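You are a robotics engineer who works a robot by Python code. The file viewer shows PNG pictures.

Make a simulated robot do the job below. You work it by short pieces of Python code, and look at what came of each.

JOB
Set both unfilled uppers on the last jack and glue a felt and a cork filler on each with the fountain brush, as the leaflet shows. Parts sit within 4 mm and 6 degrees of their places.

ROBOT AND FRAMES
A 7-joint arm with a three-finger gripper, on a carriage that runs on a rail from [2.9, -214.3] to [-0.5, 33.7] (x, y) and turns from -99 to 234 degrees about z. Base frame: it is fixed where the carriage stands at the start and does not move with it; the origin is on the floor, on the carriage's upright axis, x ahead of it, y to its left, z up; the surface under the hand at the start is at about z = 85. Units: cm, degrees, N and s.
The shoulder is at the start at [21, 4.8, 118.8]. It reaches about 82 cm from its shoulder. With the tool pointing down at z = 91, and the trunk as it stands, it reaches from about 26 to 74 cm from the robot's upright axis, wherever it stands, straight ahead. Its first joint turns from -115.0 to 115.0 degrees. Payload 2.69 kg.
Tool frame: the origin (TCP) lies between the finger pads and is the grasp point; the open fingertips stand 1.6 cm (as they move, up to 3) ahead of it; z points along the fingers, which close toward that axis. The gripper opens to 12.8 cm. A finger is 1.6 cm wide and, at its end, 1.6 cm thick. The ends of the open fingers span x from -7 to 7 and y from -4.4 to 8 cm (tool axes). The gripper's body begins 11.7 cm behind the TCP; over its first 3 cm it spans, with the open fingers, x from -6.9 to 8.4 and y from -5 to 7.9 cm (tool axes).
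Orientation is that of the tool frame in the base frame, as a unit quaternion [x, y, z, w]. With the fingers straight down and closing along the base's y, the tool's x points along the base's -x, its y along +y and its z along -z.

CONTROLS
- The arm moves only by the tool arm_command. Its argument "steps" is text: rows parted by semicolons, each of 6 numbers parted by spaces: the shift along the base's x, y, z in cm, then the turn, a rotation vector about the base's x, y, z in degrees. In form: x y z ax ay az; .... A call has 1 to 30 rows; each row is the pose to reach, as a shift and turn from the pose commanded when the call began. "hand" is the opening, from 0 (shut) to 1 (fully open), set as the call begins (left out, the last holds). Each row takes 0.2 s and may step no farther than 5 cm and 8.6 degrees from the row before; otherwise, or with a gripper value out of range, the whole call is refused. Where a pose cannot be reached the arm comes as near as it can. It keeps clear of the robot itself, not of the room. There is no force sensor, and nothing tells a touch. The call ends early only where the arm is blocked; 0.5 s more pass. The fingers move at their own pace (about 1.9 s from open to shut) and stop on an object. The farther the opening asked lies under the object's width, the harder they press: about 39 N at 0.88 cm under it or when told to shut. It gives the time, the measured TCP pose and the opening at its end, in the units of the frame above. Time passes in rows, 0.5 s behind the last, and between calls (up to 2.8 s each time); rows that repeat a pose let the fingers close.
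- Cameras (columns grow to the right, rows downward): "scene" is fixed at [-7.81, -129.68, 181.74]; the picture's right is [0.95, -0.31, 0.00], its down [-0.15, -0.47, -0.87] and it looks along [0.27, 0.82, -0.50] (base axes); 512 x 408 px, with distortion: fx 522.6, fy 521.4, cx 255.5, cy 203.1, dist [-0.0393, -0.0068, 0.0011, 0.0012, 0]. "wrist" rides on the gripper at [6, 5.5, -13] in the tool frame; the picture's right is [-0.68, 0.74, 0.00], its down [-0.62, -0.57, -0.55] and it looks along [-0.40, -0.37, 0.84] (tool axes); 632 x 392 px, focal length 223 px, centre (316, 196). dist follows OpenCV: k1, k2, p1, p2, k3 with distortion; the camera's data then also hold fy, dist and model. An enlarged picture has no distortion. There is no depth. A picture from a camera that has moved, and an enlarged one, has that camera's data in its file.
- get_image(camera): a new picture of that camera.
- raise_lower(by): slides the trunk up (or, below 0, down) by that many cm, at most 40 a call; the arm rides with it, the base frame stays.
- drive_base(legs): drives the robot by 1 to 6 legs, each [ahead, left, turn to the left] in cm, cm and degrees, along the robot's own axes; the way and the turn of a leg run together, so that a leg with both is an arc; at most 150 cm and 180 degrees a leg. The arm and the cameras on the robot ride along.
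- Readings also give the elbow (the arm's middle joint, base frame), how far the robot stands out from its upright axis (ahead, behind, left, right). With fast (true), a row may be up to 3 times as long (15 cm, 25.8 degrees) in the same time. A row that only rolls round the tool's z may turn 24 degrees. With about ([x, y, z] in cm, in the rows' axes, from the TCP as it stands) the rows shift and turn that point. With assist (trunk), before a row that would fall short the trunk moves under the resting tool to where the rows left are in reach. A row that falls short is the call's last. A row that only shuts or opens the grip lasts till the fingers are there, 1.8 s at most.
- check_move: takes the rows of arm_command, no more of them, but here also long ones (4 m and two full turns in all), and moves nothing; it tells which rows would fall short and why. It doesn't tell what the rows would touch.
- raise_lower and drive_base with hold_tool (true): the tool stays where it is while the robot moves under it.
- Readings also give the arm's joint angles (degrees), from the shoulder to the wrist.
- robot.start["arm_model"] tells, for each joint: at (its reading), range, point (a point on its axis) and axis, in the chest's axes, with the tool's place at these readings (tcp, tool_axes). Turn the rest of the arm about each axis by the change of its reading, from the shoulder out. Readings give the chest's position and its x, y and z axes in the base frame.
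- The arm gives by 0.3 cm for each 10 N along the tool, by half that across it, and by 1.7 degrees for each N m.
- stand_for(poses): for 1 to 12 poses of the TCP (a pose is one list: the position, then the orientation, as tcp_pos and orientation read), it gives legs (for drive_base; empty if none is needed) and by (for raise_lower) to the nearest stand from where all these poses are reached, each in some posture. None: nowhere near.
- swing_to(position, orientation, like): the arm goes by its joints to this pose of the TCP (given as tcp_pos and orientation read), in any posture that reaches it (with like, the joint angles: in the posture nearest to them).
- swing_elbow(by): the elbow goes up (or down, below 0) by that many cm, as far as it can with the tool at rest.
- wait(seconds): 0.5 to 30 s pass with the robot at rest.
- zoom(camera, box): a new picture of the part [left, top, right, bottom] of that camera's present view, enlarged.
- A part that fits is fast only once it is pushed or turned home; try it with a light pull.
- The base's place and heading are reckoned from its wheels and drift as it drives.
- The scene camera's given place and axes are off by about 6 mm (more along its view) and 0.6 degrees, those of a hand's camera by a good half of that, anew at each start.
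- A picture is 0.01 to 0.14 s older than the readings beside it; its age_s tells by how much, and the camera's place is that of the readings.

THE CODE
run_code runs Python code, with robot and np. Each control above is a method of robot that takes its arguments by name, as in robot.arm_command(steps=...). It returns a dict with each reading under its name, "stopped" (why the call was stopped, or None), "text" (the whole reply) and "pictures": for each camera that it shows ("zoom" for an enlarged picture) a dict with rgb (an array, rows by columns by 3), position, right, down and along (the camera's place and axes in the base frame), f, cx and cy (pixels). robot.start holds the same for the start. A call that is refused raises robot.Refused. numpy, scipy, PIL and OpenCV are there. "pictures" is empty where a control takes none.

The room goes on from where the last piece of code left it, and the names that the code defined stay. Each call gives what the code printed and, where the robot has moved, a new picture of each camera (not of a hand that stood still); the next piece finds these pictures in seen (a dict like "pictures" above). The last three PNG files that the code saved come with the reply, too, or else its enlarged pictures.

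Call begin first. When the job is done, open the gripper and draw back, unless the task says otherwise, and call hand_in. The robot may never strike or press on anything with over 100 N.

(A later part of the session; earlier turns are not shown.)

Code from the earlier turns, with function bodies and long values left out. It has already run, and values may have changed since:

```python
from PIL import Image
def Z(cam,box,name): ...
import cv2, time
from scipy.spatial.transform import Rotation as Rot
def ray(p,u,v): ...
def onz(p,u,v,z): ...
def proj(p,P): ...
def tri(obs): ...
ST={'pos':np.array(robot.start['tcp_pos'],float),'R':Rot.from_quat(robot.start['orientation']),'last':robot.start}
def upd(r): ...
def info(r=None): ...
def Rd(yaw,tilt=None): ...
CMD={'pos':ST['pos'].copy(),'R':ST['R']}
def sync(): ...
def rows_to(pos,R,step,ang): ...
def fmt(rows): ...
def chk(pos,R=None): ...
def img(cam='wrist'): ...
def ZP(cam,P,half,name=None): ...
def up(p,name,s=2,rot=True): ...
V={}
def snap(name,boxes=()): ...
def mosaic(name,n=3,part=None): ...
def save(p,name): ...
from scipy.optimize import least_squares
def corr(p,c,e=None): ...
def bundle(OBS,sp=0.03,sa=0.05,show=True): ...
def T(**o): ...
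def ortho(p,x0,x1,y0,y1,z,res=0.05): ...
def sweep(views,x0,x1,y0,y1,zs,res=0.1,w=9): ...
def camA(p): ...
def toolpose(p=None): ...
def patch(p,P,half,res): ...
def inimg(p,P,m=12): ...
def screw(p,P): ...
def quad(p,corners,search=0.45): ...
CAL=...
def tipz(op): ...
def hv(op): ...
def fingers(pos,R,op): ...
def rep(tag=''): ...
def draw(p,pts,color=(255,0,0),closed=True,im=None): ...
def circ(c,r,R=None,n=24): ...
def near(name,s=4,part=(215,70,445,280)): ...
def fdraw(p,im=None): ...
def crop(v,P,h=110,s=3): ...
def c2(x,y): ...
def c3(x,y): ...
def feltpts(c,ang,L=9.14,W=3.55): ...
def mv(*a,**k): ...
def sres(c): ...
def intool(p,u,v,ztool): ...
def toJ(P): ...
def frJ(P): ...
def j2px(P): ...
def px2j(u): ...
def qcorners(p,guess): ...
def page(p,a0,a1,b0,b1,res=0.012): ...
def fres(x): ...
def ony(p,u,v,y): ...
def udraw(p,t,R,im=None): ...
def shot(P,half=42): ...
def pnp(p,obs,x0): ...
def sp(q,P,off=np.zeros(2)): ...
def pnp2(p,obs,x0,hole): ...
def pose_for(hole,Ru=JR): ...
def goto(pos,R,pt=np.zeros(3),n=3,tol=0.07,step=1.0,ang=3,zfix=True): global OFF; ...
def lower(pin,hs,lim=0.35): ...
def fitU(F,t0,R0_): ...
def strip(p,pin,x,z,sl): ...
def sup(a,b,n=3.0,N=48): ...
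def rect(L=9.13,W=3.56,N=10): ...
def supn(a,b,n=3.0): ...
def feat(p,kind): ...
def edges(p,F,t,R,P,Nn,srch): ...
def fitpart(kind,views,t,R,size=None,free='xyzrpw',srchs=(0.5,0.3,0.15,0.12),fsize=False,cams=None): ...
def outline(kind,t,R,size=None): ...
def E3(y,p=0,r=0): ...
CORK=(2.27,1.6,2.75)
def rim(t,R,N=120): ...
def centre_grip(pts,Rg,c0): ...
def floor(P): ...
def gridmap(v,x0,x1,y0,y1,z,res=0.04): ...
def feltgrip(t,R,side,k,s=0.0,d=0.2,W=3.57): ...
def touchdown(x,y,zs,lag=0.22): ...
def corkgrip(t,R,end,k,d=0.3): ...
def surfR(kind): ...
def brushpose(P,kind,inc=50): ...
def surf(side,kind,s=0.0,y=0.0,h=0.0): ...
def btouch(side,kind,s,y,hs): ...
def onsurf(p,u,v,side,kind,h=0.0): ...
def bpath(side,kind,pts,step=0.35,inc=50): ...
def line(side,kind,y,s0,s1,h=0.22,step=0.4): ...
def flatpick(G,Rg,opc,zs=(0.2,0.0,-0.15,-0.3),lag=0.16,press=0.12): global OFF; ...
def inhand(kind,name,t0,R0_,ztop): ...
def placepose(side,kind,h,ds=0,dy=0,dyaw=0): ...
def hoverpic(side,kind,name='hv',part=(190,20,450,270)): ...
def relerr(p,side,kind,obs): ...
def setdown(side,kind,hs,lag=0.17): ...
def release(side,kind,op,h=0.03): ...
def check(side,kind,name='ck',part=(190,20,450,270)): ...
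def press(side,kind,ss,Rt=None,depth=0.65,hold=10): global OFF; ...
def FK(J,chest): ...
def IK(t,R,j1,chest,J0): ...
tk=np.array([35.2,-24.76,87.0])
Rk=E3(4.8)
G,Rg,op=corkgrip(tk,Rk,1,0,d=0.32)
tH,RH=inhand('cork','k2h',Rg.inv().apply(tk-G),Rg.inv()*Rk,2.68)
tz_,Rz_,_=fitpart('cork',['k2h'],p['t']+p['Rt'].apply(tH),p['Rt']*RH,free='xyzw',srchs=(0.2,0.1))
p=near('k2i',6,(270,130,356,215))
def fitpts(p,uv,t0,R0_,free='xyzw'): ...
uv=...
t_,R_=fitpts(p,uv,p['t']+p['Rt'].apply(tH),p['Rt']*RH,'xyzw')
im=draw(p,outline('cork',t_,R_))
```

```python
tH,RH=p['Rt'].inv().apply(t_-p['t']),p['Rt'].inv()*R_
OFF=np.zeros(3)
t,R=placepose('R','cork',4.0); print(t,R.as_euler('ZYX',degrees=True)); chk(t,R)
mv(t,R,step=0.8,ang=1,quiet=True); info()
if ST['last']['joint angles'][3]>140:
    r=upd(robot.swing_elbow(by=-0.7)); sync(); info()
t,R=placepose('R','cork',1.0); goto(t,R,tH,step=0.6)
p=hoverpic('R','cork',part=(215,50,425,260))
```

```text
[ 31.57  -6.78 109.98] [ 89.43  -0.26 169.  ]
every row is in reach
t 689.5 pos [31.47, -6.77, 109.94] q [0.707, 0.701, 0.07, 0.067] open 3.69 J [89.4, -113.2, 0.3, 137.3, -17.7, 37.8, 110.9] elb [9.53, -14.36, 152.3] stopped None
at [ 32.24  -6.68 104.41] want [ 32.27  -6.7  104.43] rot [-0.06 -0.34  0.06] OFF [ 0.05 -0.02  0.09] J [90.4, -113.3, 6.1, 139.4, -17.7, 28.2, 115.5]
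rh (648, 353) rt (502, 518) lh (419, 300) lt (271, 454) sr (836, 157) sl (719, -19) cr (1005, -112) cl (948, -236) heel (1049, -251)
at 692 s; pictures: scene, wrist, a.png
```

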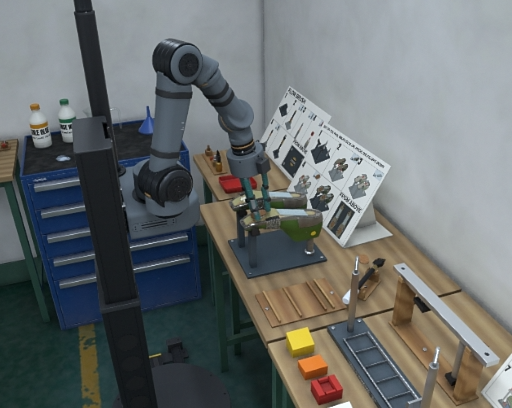

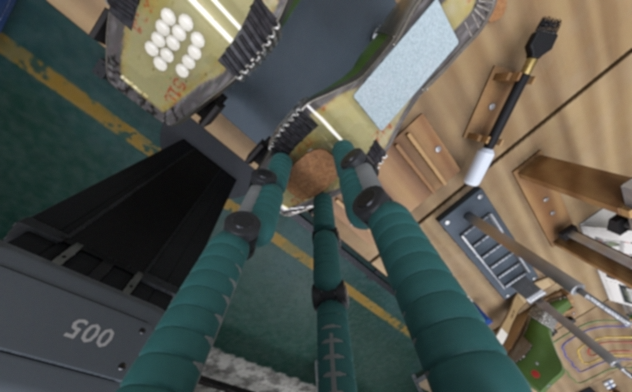

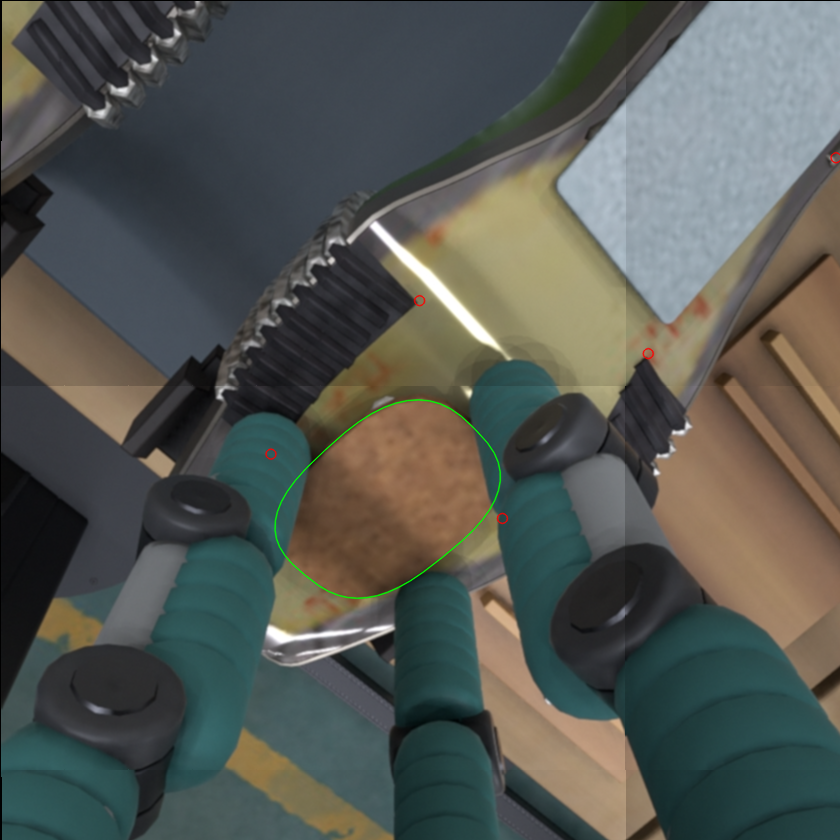

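```python
e=relerr(p,'R','cork',{'lh':(416,301),'rh':(646,359)})
OFF=OFF-surfR('cork').apply([e[0],e[1],0])*0.6
h=setdown('R','cork',[0.65,0.45,0.3,0.17,0.05,-0.08,-0.2],lag=0.22); print(h); info()
p=hoverpic('R','cork',part=(215,50,425,260))
```

```text
marks [[-0.05, 0.03], [-0.09, -0.07]] part [-0.04  0.02  1.29]
offset [0.04 0.04 1.29] yaw [-0.05 -0.34  0.07]
h 0.65 part [-0.06 -0.02  0.52] rot [-0.13 -0.44  0.06] 3.69
h 0.45 part [-0.01 -0.05  0.36] rot [-0.09 -0.35  0.07] 3.69
h 0.3 part [0.09 0.05 0.25] rot [-0.16 -0.23  0.08] 3.69
h 0.17 part [0.09 0.05 0.25] rot [-0.16 -0.2   0.06] 3.69
h 0.05 part [0.09 0.06 0.25] rot [-0.18 -0.23  0.06] 3.69
h -0.08 part [0.09 0.05 0.24] rot [-0.2  -0.24  0.05] 3.69
0.237137452166238
t 694.9 pos [32.27, -6.89, 106.23] q [0.707, 0.701, 0.068, 0.068] open 3.69 J [90.6, -113.4, 7.9, 139.6, -18.1, 26.1, 116.9] elb [12.7, -12.51, 151.5] stopped None
rh (653, 372) rt (502, 540) lh (416, 319) lt (263, 475) sr (847, 169) sl (728, -13) cr (1023, -111) cl (965, -239) heel (1069, -255)
at 695 s; pictures: scene, wrist, a.png
```

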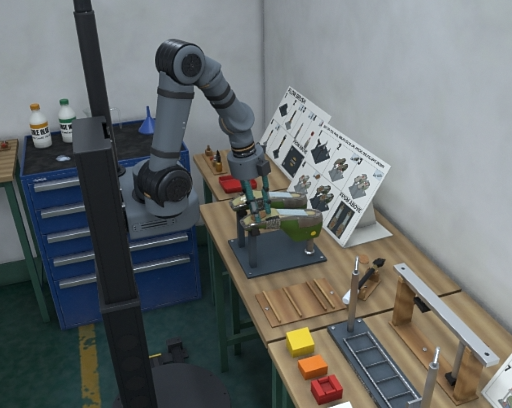

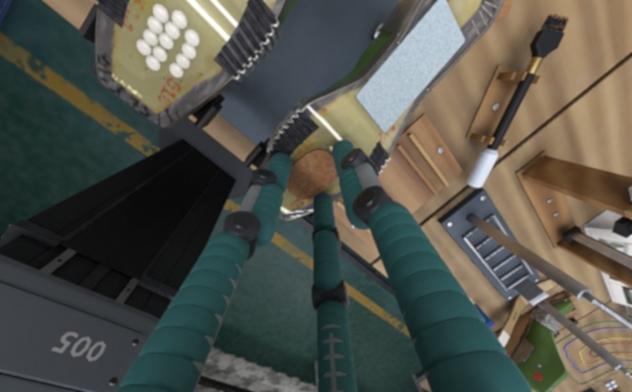

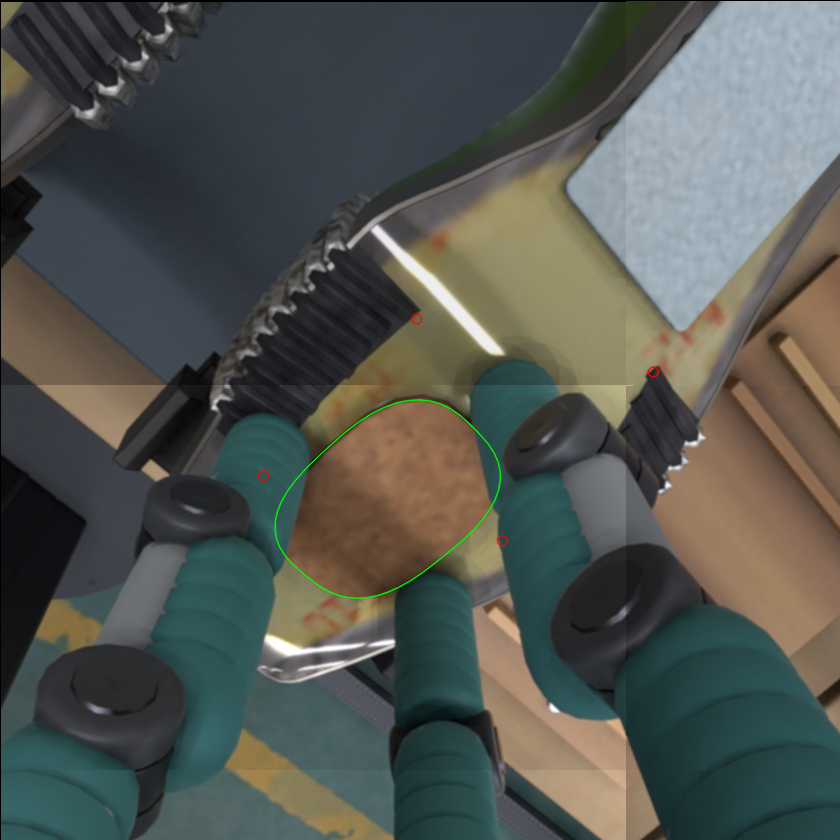

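```python
e=relerr(p,'R','cork',{'lh':(420,313),'rh':(654,367)})
release('R','cork',3.69,0.15)
p=check('R','cork',part=(215,50,425,260)); info()
```

```text
marks [[0.11, 0.02], [0.07, 0.06]] part [0.09 0.05 0.54]
offset [-0.01  0.01  0.54] yaw [-0.19 -0.24  0.09]
cork t [ 32.48  -6.83 103.45] ypr [ -2.03 -10.99   0.53] size [2.27 1.6  2.75] med px 1.21 n 34
offset from place [ 0.02 -0.13  0.3 ] [ 0.   -0.   -2.73]
t 698.1 pos [31.67, -6.88, 109.02] q [0.706, 0.702, 0.071, 0.068] open 4.91 J [89.3, -112.8, 1.8, 138.8, -17.6, 34.0, 112.5] elb [10.08, -14.2, 152.32] stopped None
at 698 s; pictures: scene, wrist, a.png
```

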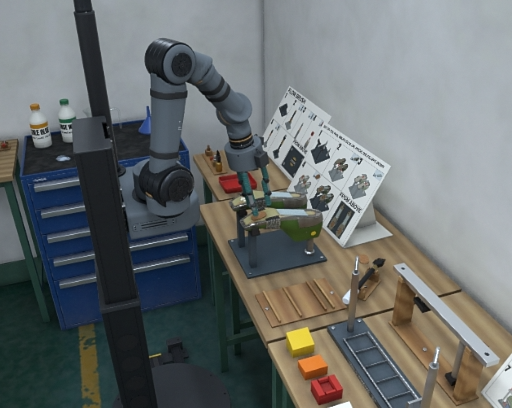

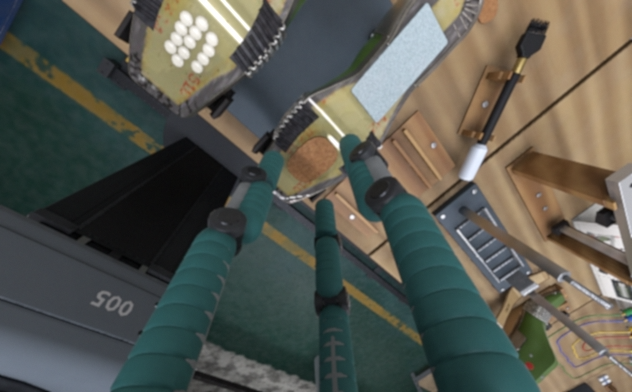

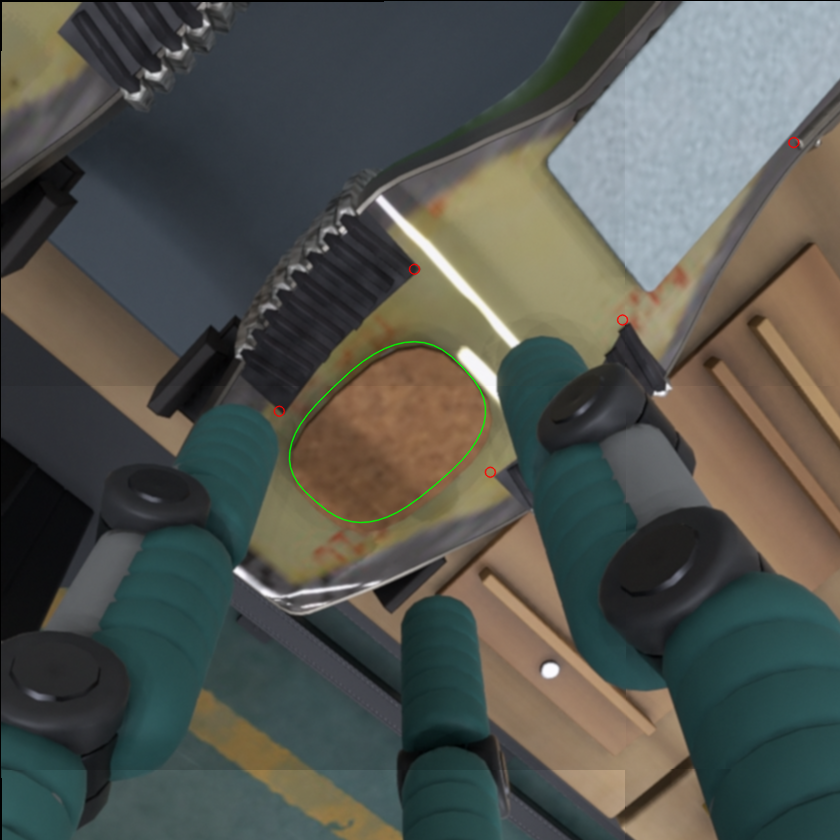

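```python
p=near('ck6',6,(270,115,356,200))
for fr in ('xyw','xyzw','xyzrpw'):
    t_,R_,_=fitpart('cork',['ck6'],surf('R','cork',0,-0.1,0.3),surfR('cork'),free=fr,srchs=(0.25,0.12,0.1))
    print(fr,surfR('cork').inv().apply(t_-surf('R','cork')),(surfR('cork').inv()*R_).as_rotvec(degrees=True))
    if fr=='xyzw': im=draw(p,outline('cork',t_,R_))
Image.fromarray(np.hstack([p['rgb'],im])).resize((1548,765),Image.LANCZOS).save('a.png')
```

```text
cork t [ 32.49  -6.83 103.45] ypr [ -1.68 -10.99   0.46] size [2.27 1.6  2.75] med px 1.25 n 33
xyw [ 0.02 -0.13  0.3 ] [ 0.   -0.   -2.39]
cork t [ 32.48  -6.69 104.04] ypr [  1.03 -11.    -0.05] size [2.27 1.6  2.75] med px 0.69 n 45
xyzw [0.12 0.01 0.88] [ 0.   -0.    0.27]
cork t [ 32.47  -6.74 103.87] ypr [-0.34 -8.99 -1.07] size [2.27 1.6  2.75] med px 0.54 n 46
xyzrpw [ 0.08 -0.04  0.72] [-1.26  2.02 -1.05]
at 698 s; pictures: a.png
```

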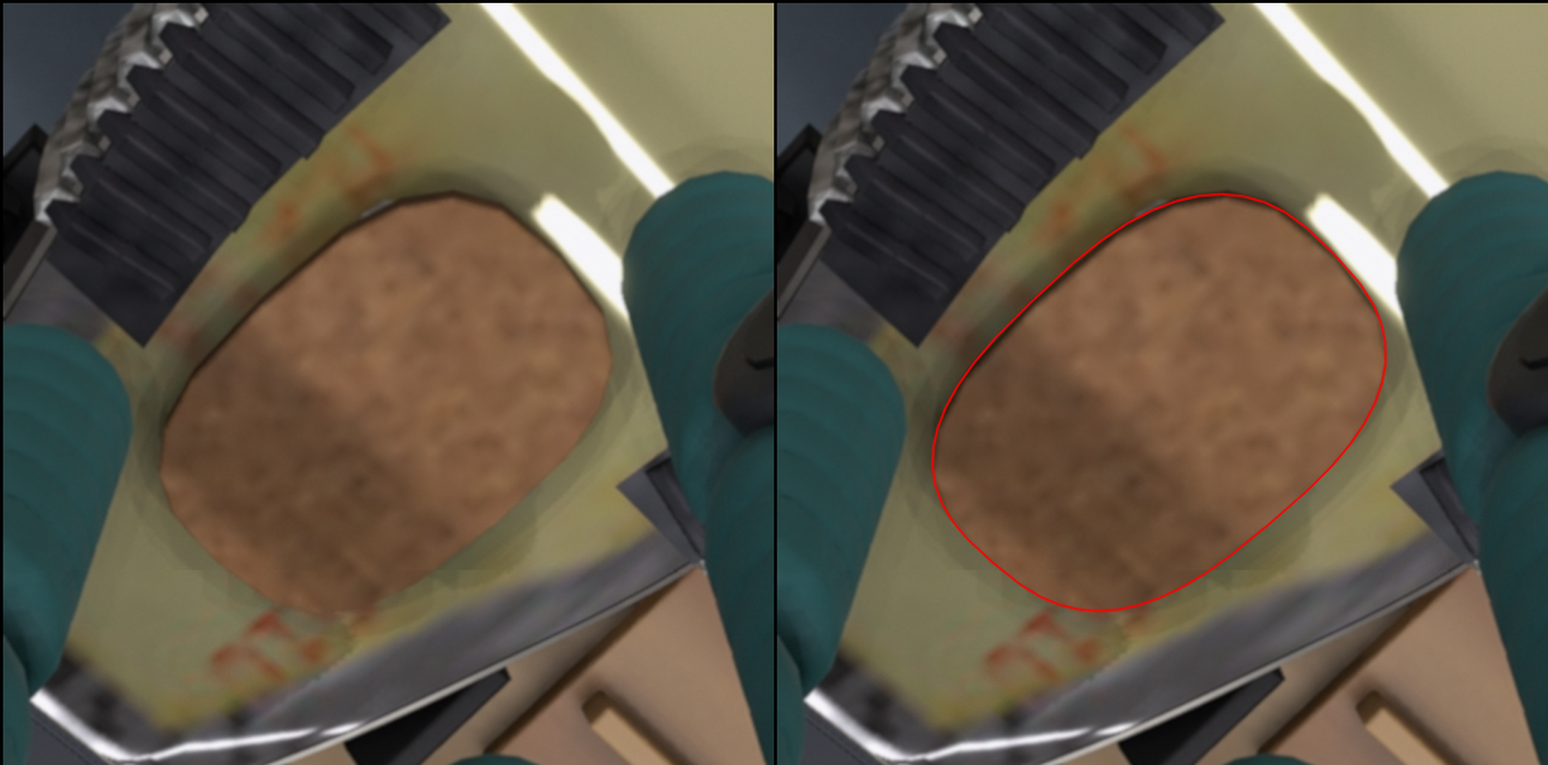

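```python
press('R','cork',[0],depth=0.6,hold=15)
mv(hand=hv(7.0),hold=2,quiet=True)
p=check('R','cork',part=(215,50,425,260)); info()
```

```text
at [ 32.4   -6.77 104.7 ] want [ 32.26  -6.7  104.48] rot [-0.1  -0.23  0.3 ] OFF [-0.04 -0.07  0.23] J [90.0, -113.5, 5.2, 140.3, -17.7, 28.3, 115.8]
press s 0 tips at [ 0.07 -0.08  0.34] give 0.59 open 0.22
cork t [ 32.44  -6.7  103.44] ypr [ -0.25 -11.     0.19] size [2.27 1.6  2.75] med px 1.48 n 46
offset from place [-0.02 -0.01  0.3 ] [-0.    0.   -0.98]
t 708.8 pos [31.43, -6.84, 109.72] q [0.705, 0.702, 0.07, 0.068] open 6.94 J [88.6, -112.9, -0.2, 138.8, -18.0, 36.4, 112.3] elb [9.41, -14.25, 152.3] stopped None
at 709 s; pictures: scene, wrist, a.png
```

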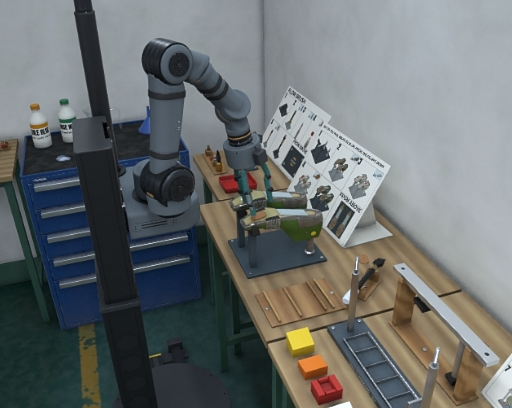

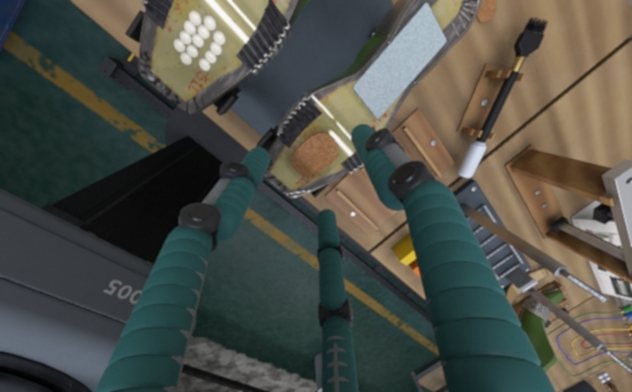

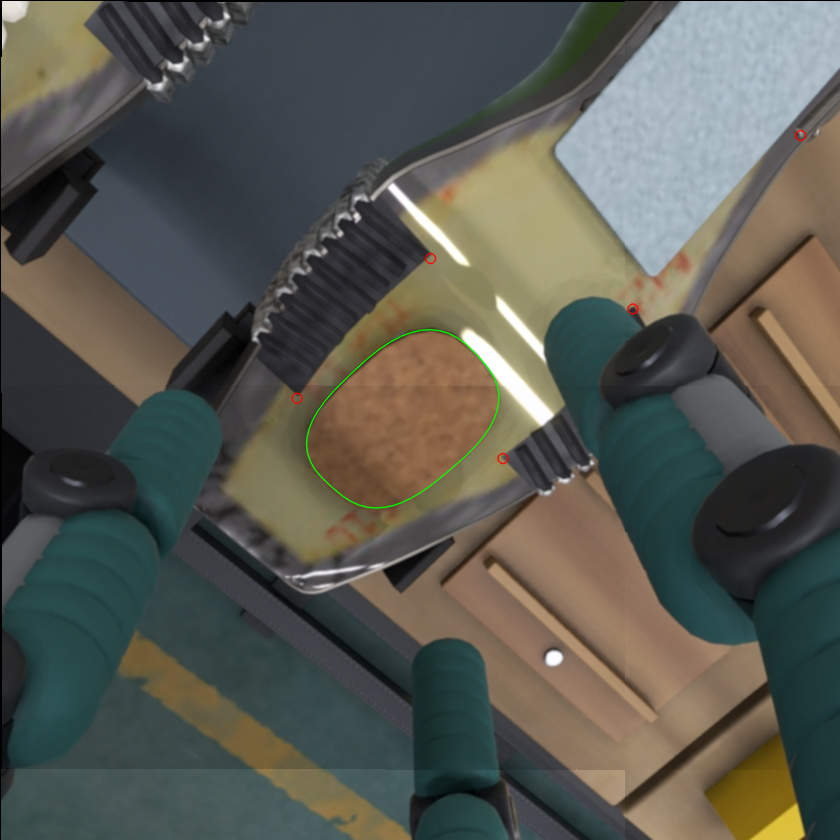

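```python
OFF=np.zeros(3)
mv([34,-8,112],Rd(-90,[0,-6,0]),step=1.0,ang=1.5,quiet=True,hand=hv(5.0)); info()
tk1=np.array([64.4,-13.85,85.3]); Rk1=E3(70)
G,Rg,op=corkgrip(tk1,Rk1,1,-1); print(G)
chk([50,-16,112],Rd(-120)); mv([50,-16,112],Rd(-120),step=2,ang=4,quiet=True); info()
chk([G[0],G[1],108],Rg); mv([G[0],G[1],108],Rg,step=2,ang=4,quiet=True); info()
chk(G+[0,0,0],Rg)
mv(G+[0,0,9],Rg,step=2,quiet=True); info()
p=near('k1a',5,(245,70,385,230))
t1,R1,_=fitpart('cork',['k1a'],tk1,Rk1,free='xyw')
im=draw(p,outline('cork',t1,R1),im=fdraw(p))
for f in fingers(G,Rg,5.0): im=draw(p,circ(f,0.8,Rg),(0,255,0),im=im)
save(im,'a.png')
```

```text
t 710.1 pos [33.97, -7.94, 111.88] q [0.705, 0.707, 0.039, 0.034] open 5.06 J [83.6, -101.3, 1.9, 128.4, -15.7, 51.2, 95.6] elb [12.03, -13.83, 152.05] stopped None
[ 64.52 -13.51  88.  ]
every row is in reach
t 712.4 pos [50.03, -16.04, 111.73] q [0.865, 0.501, 0.001, -0.002] open 5.06 J [68.6, -66.4, 26.7, 91.5, -20.1, 72.8, 97.3] elb [27.89, -15.1, 147.45] stopped None
every row is in reach
t 714.4 pos [64.58, -13.52, 107.78] q [0.939, 0.345, -0.001, 0.004] open 5.06 J [45.8, -43.3, 50.4, 56.9, -25.5, 86.4, 112.1] elb [41.2, -12.39, 139.39] stopped None
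every row is in reach
t 716.0 pos [64.41, -13.36, 96.9] q [0.938, 0.346, 0.0, 0.003] open 5.06 J [51.5, -50.4, 61.4, 60.2, -19.2, 68.3, 119.9] elb [42.72, -13.06, 134.23] stopped None
cork t [ 64.15 -13.8   85.3 ] ypr [73.58  0.    0.  ] size [2.27 1.6  2.75] med px 1.27 n 43
at 716 s; pictures: scene, wrist, a.png
```

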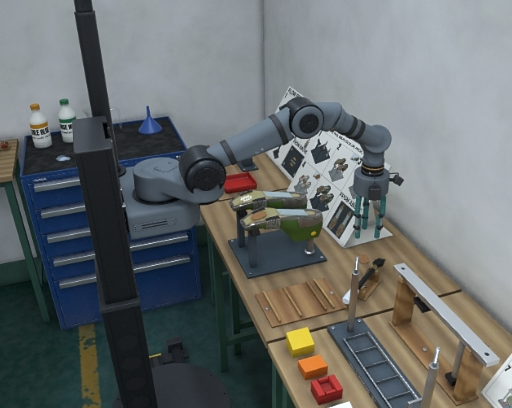

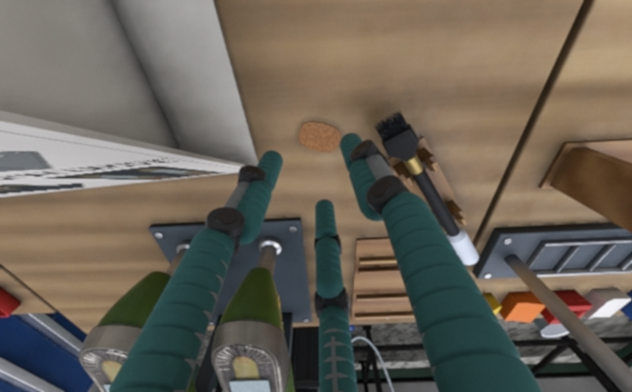

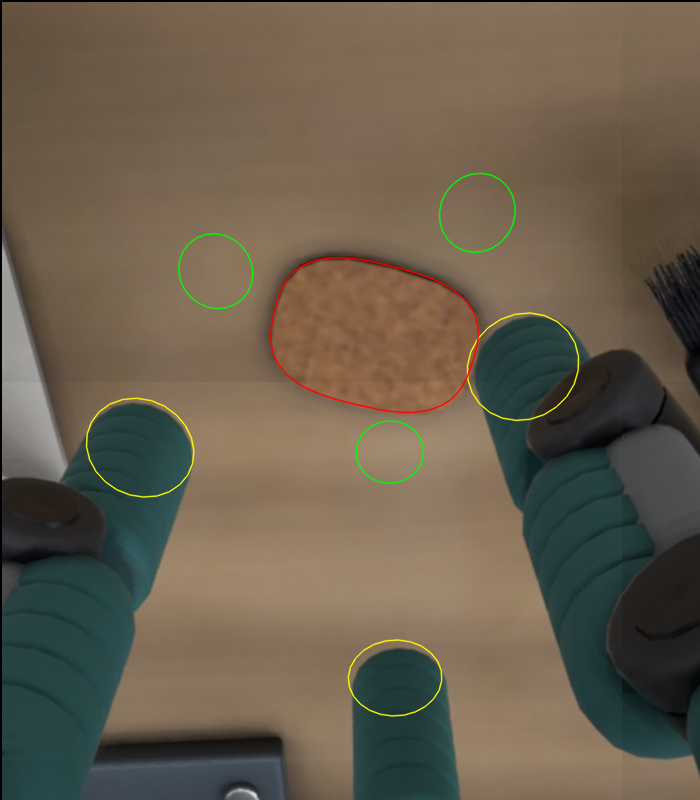

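```python
G,Rg,op=corkgrip(t1,R1,1,-1)
mv(G+[0,0,4],Rg,step=1.2,quiet=True); goto(G+[0,0,1.3],Rg,step=1.0,n=2,tol=0.08)
p=near('k1b',5,(245,85,385,245))
t2,R2,_=fitpart('cork',['k1b'],t1,R1,free='xyw')
t3,R3,_=fitpart('cork',['k1b'],t2,R2,free='xyzw',srchs=(0.15,0.1))
im=draw(p,outline('cork',t2,R2),im=fdraw(p))
for f in fingers(G,Rg,5.0): im=draw(p,circ(f,0.8,Rg),(0,255,0),im=im)
save(im,'a.png')
```

```text
at [ 64.1  -13.38  89.32] want [ 64.26 -13.45  89.3 ] rot [-0.14  0.02  0.33] OFF [-0.02 -0.1   0.18] J [51.3, -49.9, 70.9, 58.9, -15.8, 58.5, 119.0]
cork t [ 64.1 -13.8  85.3] ypr [69.16  0.    0.  ] size [2.27 1.6  2.75] med px 1.13 n 35
cork t [ 64.3  -13.85  85.73] ypr [72.06  0.    0.  ] size [2.27 1.6  2.75] med px 0.46 n 45
at 719 s; pictures: scene, wrist, a.png
```

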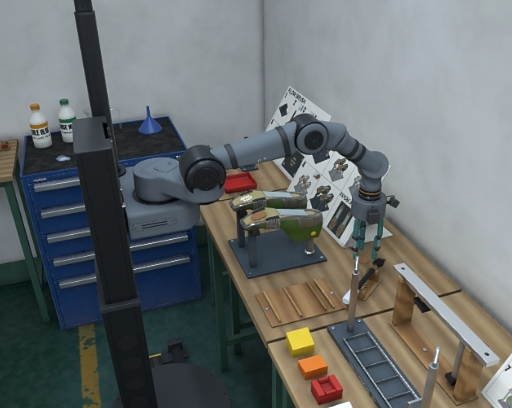

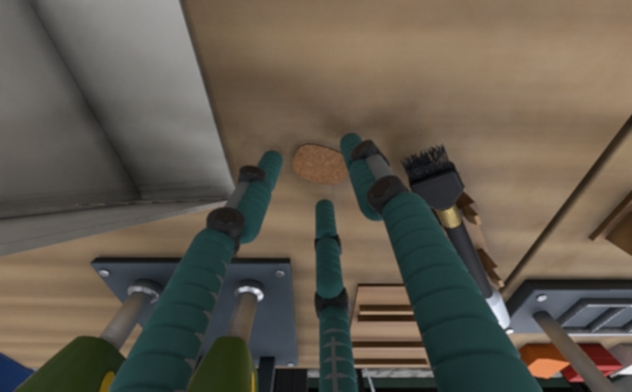

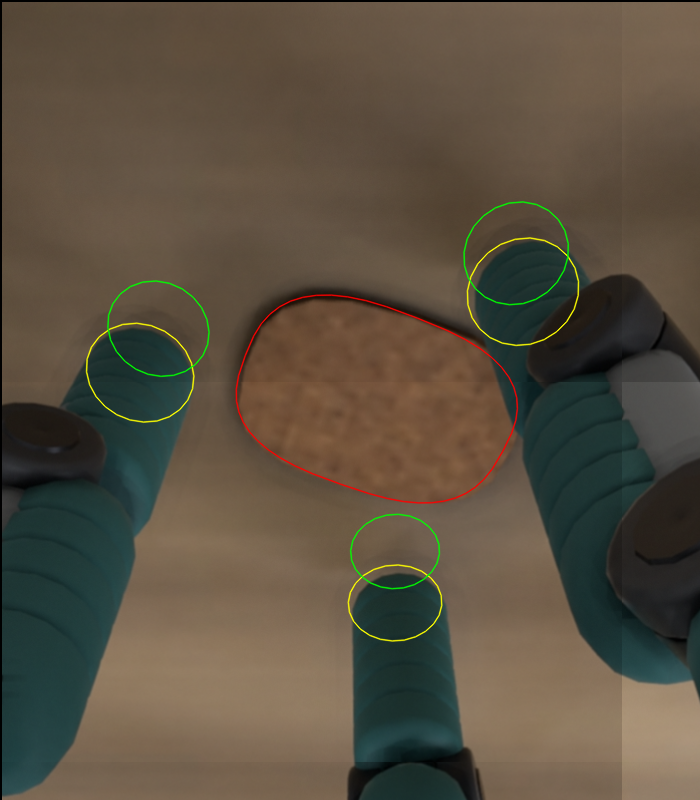

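```python
tk=np.array([64.12,-13.83,85.3]); Rk=E3(71.7)
G,Rg,op=corkgrip(tk,Rk,1,-1)
flatpick(G,Rg,3.3)
tH,RH=inhand('cork','k1h',Rg.inv().apply(tk-G),Rg.inv()*Rk,2.7)
p=near('k1i',6,(270,130,356,215)); im=draw(p,outline('cork',p['t']+p['Rt'].apply(tH),p['Rt']*RH))
save(np.hstack([p['rgb'],im]),'b.png')
```

```text
at [ 64.35 -13.46  88.65] want [ 64.23 -13.49  88.6 ] rot [ 0.02 -0.02  0.15] OFF [ 0.05 -0.02  0.18] J [51.0, -49.4, 72.0, 58.4, -15.6, 57.9, 121.1]
z 88.38 is 88.25 lag -0.13 [-0.13 -0.03  0.28] 5.06
z 88.18 is 88.15 lag -0.03 [-0.1   0.08  0.28] 5.06
z 88.03 is 88.12 lag 0.09 [-0.06  0.05  0.29] 5.06
 cmd [ 64.28 -13.51  88.18] is [ 64.32 -13.44  88.11] err [ 0.04  0.07 -0.07] rot [-0.09 -0.1   0.21] open 3.81
 cmd [ 64.28 -13.51  89.62] is [ 64.39 -13.38  89.44] err [ 0.11  0.13 -0.18] rot [-0.09 -0.17  0.19] open 3.81
cork t [ 64.36 -13.76  86.74] ypr [70.07  0.03 -0.19] size [2.27 1.6  2.75] med px 1.24 n 32
in tool [-0.28  0.25  2.7 ] vs [-0.31  0.18  2.7 ] turn [ 0.   -0.   -1.82]
at 725 s; pictures: scene, wrist, a.png, b.png
```

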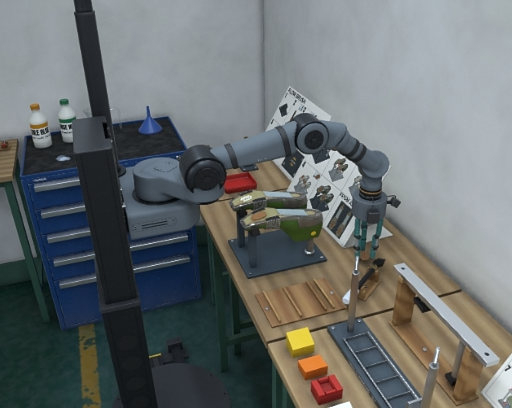

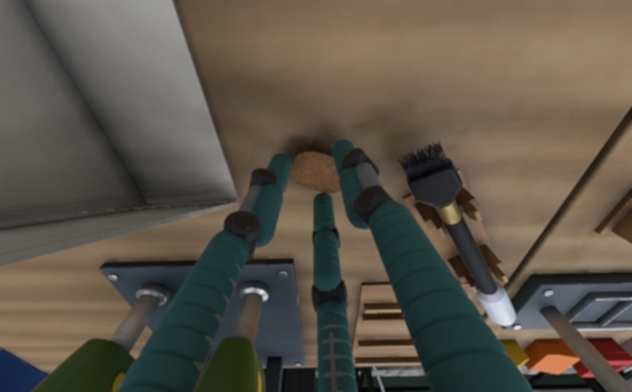

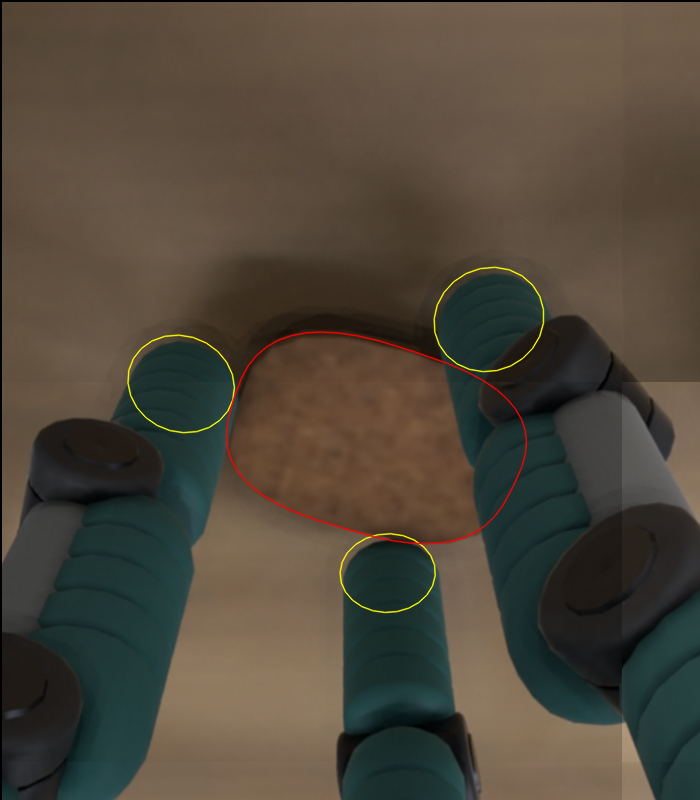

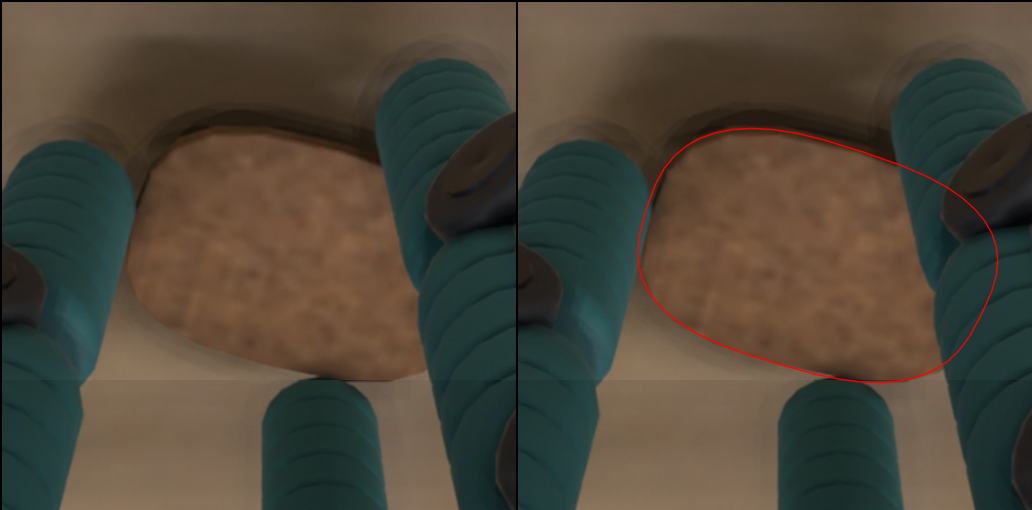

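```python
uv=[(137,214),(150,174),(177,145),(215,134),(258,136),(305,142),(345,154),(380,167),(425,370),(390,380),(350,379),(310,374),(270,365),(230,354),(195,341),(165,324),(140,299),(127,265)]
for fr in ('xyzw','xyw'):
    t_,R_=fitpts(p,uv,p['t']+p['Rt'].apply(tH),p['Rt']*RH,fr); print(fr,p['Rt'].inv().apply(t_-p['t']),(p['Rt'].inv()*R_).as_euler('ZYX',degrees=True))
tH,RH=p['Rt'].inv().apply(t_-p['t']),p['Rt'].inv()*R_*E3(180)
OFF=np.zeros(3)
mv([64.3,-13.8,96],step=1.2,quiet=True); mv([62,-15,110],step=2,quiet=True); info()
t,R=placepose('L','cork',5.0); print(t,R.as_euler('ZYX',degrees=True))
chk([48,-10,112],Rd(-90)); mv([48,-10,112],Rd(-90),step=1.5,ang=4,quiet=True); info()
chk([39,3,112],Rd(-30)); mv([39,3,112],Rd(-30),step=1.5,ang=4,quiet=True); info()
p=near('k1j',6,(270,130,356,215)); im=draw(p,outline('cork',p['t']+p['Rt'].apply(tH),p['Rt']*RH))
save(np.hstack([p['rgb'],im]),'b.png'); chk(t,R)
```

```text
rms 1.55 delta [-0.08  0.09 -0.16  1.27]
xyzw [-0.39  0.21  2.86] [ -29.46    0.   -180.  ]
rms 1.87 delta [-0.08  0.    2.08]
xyw [-0.34  0.28  2.7 ] [ -30.26    0.   -180.  ]
t 729.0 pos [62.2, -15.03, 110.05] q [0.934, 0.358, 0.0, 0.002] open 3.81 J [47.7, -43.5, 43.7, 63.2, -25.4, 86.9, 108.5] elb [38.91, -13.64, 141.54] stopped None
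[ 30.4    4.87 110.92] [150.03   9.49 174.41]
every row is in reach
t 732.2 pos [48.12, -10.0, 111.87] q [0.705, 0.71, 0.0, 0.0] open 3.81 J [66.0, -73.1, 21.9, 97.6, -19.8, 71.2, 77.1] elb [26.07, -12.53, 148.3] stopped None
every row is in reach
t 735.6 pos [39.11, 3.17, 111.81] q [0.257, 0.966, 0.001, 0.0] open 3.81 J [59.3, -92.8, 11.1, 114.4, -17.1, 63.6, 45.9] elb [21.5, -8.26, 150.69] stopped None
every row is in reach
at 736 s; pictures: scene, wrist, b.png
```

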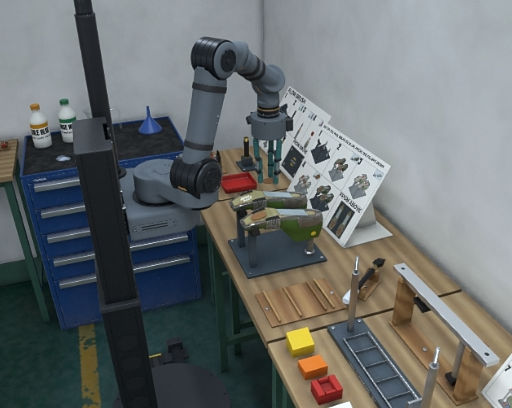

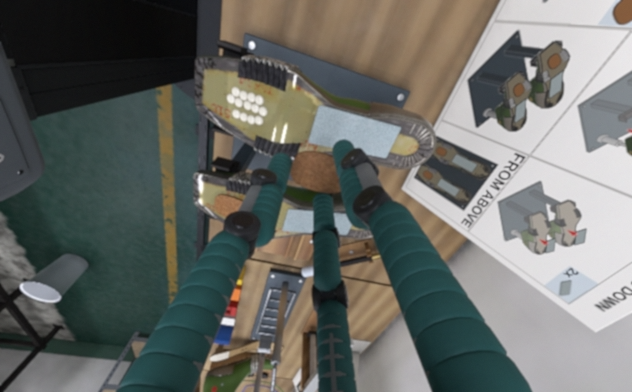

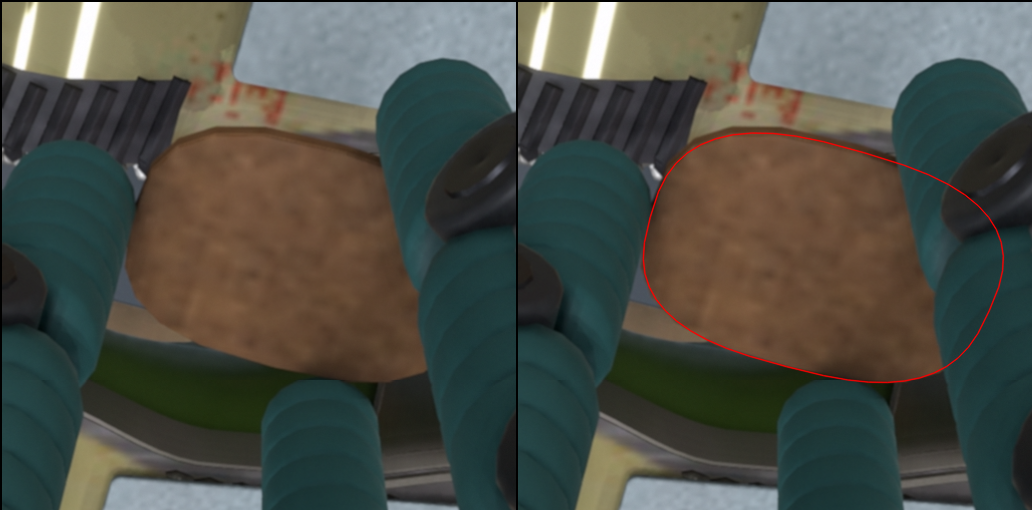

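```python
mv(t,R,step=0.7,ang=1,quiet=True); info()
if ST['last']['joint angles'][3]>140:
    r=upd(robot.swing_elbow(by=-0.6)); sync(); info()
t,R=placepose('L','cork',1.0); goto(t,R,tH,step=0.6)
p=hoverpic('L','cork',part=(215,50,425,260))
```

```text
t 738.7 pos [30.48, 4.82, 110.91] q [0.25, 0.964, 0.028, 0.089] open 3.81 J [69.3, -123.7, 1.3, 131.5, -25.2, 47.8, 80.1] elb [14.17, -11.16, 151.43] stopped None
at [ 31.89   5.   104.5 ] want [ 32.1    4.96 104.43] rot [ 0.36 -0.18  0.49] OFF [-0.22 -0.07  0.1 ] J [71.3, -124.5, 7.7, 135.0, -26.1, 36.2, 86.8]
rh (620, 588) rt (443, 575) lh (604, 417) lt (399, 361) sr (767, 597) sl (849, 462) cr (916, 568) cl (970, 496) heel (981, 537)
at 742 s; pictures: scene, wrist, a.png
```

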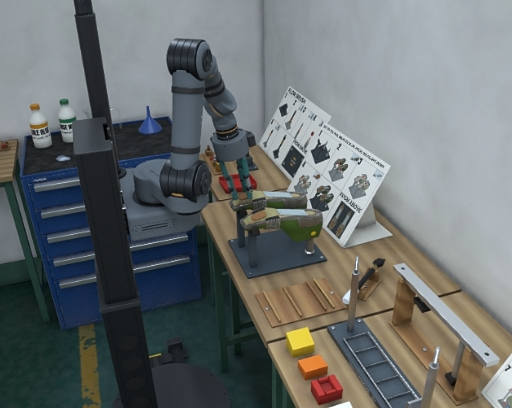

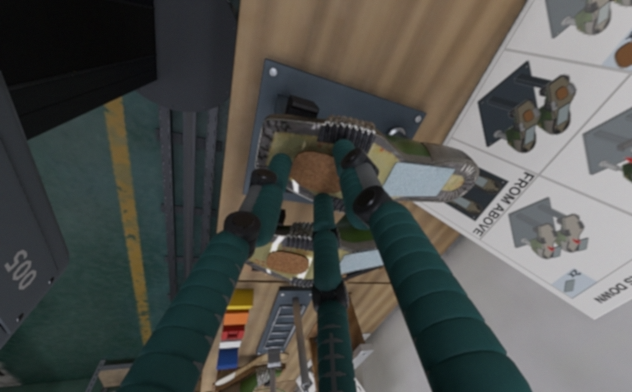

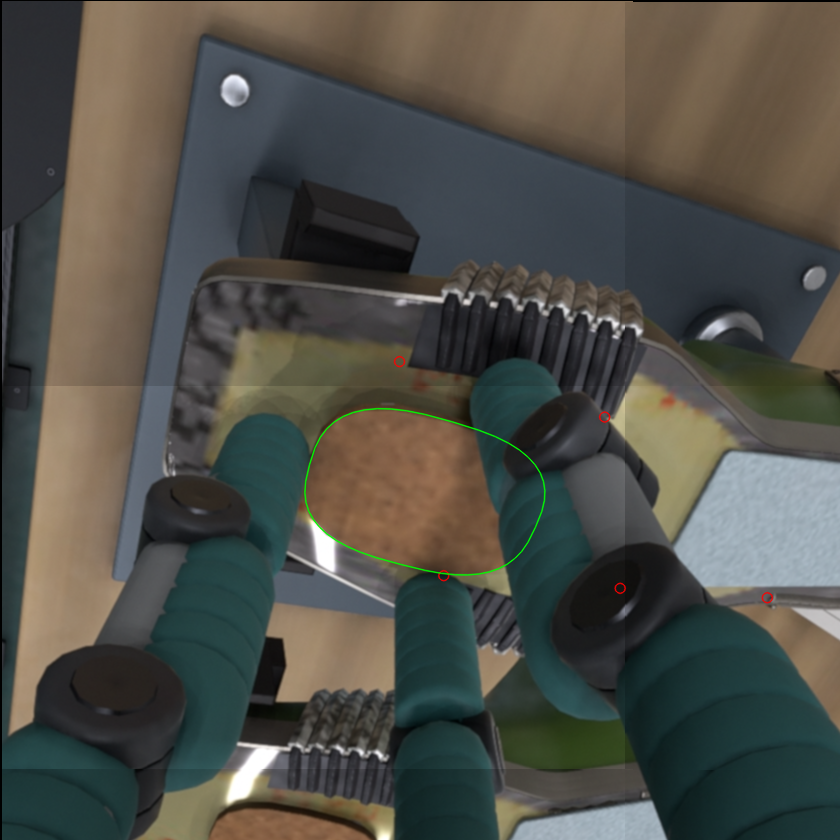

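```python
e=relerr(p,'L','cork',{'lt':(407,366)})
OFF=OFF-surfR('cork').apply([e[0],e[1],0])*0.85
t,R=placepose('L','cork',0.65); mv(t+OFF,R,step=0.25,hold=2,quiet=True); rep()
p=hoverpic('L','cork',part=(215,50,425,260))
```

```text
marks [[0.17, -0.04]] part [-0.19  0.04  1.42]
offset [-0.36  0.09  1.42] yaw [ 0.45 -0.18  0.41]
 cmd [ 31.32   4.73 106.81] is [ 31.35   4.88 106.62] err [ 0.04  0.15 -0.19] rot [ 0.34 -0.14  0.47] open 3.81
rh (612, 597) rt (431, 584) lh (595, 422) lt (383, 365) sr (764, 605) sl (848, 468) cr (917, 574) cl (971, 501) heel (983, 543)
at 743 s; pictures: scene, wrist, a.png
```

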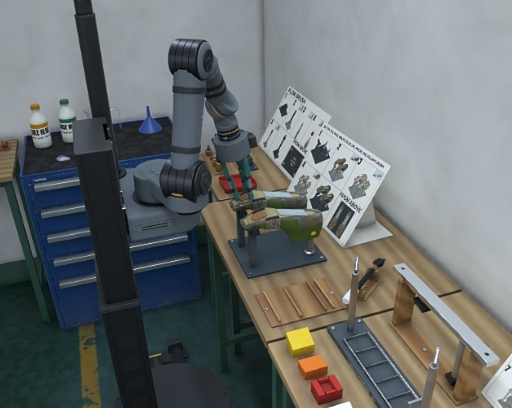

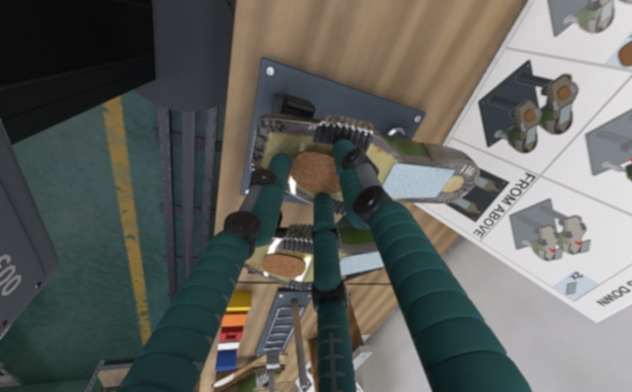

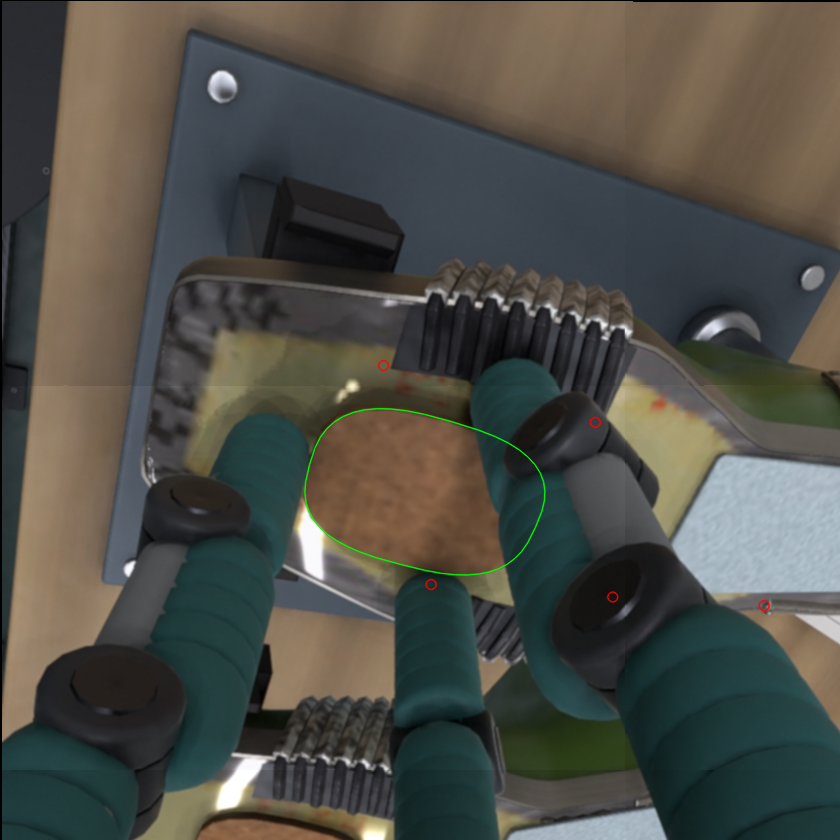

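```python
e=relerr(p,'L','cork',{'lt':(391,368),'sr':(768,608)})
OFF=OFF-surfR('cork').apply([e[0],e[1],0])*0.6
h=setdown('L','cork',[0.5,0.35,0.2,0.07,-0.06,-0.2],lag=0.22); print(h); info()
p=hoverpic('L','cork',part=(215,50,425,260))
```

```text
marks [[0.16, -0.01], [0.15, -0.05]] part [0.12 0.03 0.89]
offset [-0.03  0.06  0.89] yaw [ 0.42 -0.14  0.39]
h 0.5 part [ 0.17 -0.13  0.4 ] rot [ 0.32 -0.06  0.57] 3.81
h 0.35 part [ 0.34 -0.05  0.34] rot [ 0.37 -0.21  0.48] 3.81
h 0.2 part [ 0.28 -0.19  0.24] rot [ 0.35 -0.2   0.52] 3.81
h 0.07 part [ 0.27 -0.19  0.24] rot [ 0.34 -0.28  0.52] 3.81
h -0.06 part [ 0.18 -0.06  0.3 ] rot [ 0.32 -0.29  0.5 ] 3.81
0.2973273575827627
t 745.6 pos [31.48, 4.73, 106.24] q [0.249, 0.963, 0.029, 0.094] open 3.81 J [71.6, -123.7, 9.5, 135.0, -26.3, 34.0, 87.3] elb [15.8, -8.25, 150.71] stopped None
rh (614, 600) rt (430, 588) lh (597, 423) lt (381, 365) sr (767, 608) sl (852, 469) cr (920, 576) cl (976, 502) heel (987, 545)
at 746 s; pictures: scene, wrist, a.png
```

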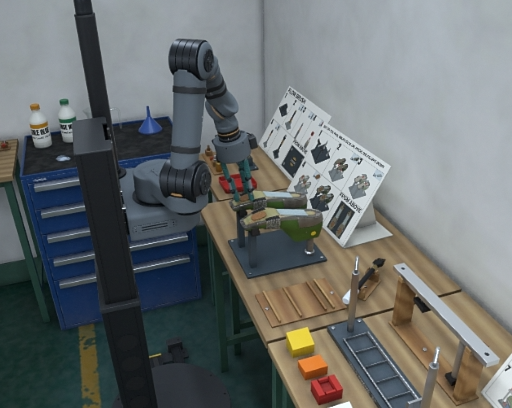

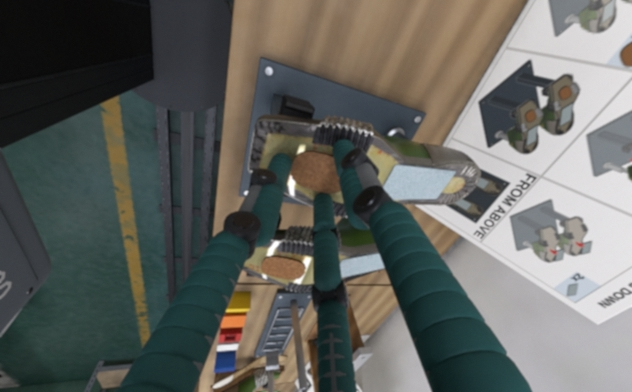

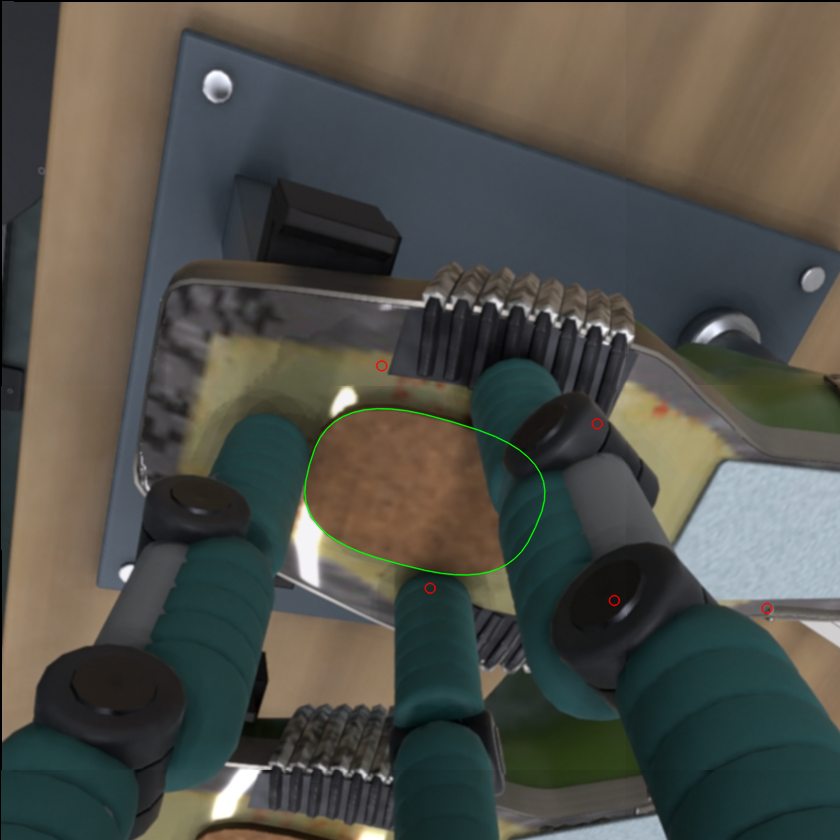

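```python
e=relerr(p,'L','cork',{'lt':(388,374),'sr':(770,615)})
if np.hypot(e[0],e[1])<0.17:
    release('L','cork',3.81,0.17)
    p=check('L','cork',part=(215,50,425,260)); info()
```

```text
marks [[0.16, -0.12], [0.2, -0.17]] part [ 0.18 -0.06  0.6 ]
offset [-0.    0.09  0.6 ] yaw [ 0.4  -0.3   0.43]
cork t [ 32.53   4.99 103.49] ypr [ -1.92 -10.99   0.51] size [2.27 1.6  2.75] med px 1.11 n 41
offset from place [0.24 0.02 0.3 ] [ 0.    0.   -2.62]
t 748.9 pos [30.94, 4.87, 108.98] q [0.248, 0.964, 0.029, 0.094] open 4.98 J [69.7, -123.8, 4.0, 133.6, -25.8, 42.0, 83.8] elb [14.37, -10.31, 151.11] stopped None
at 749 s; pictures: scene, wrist, a.png
```

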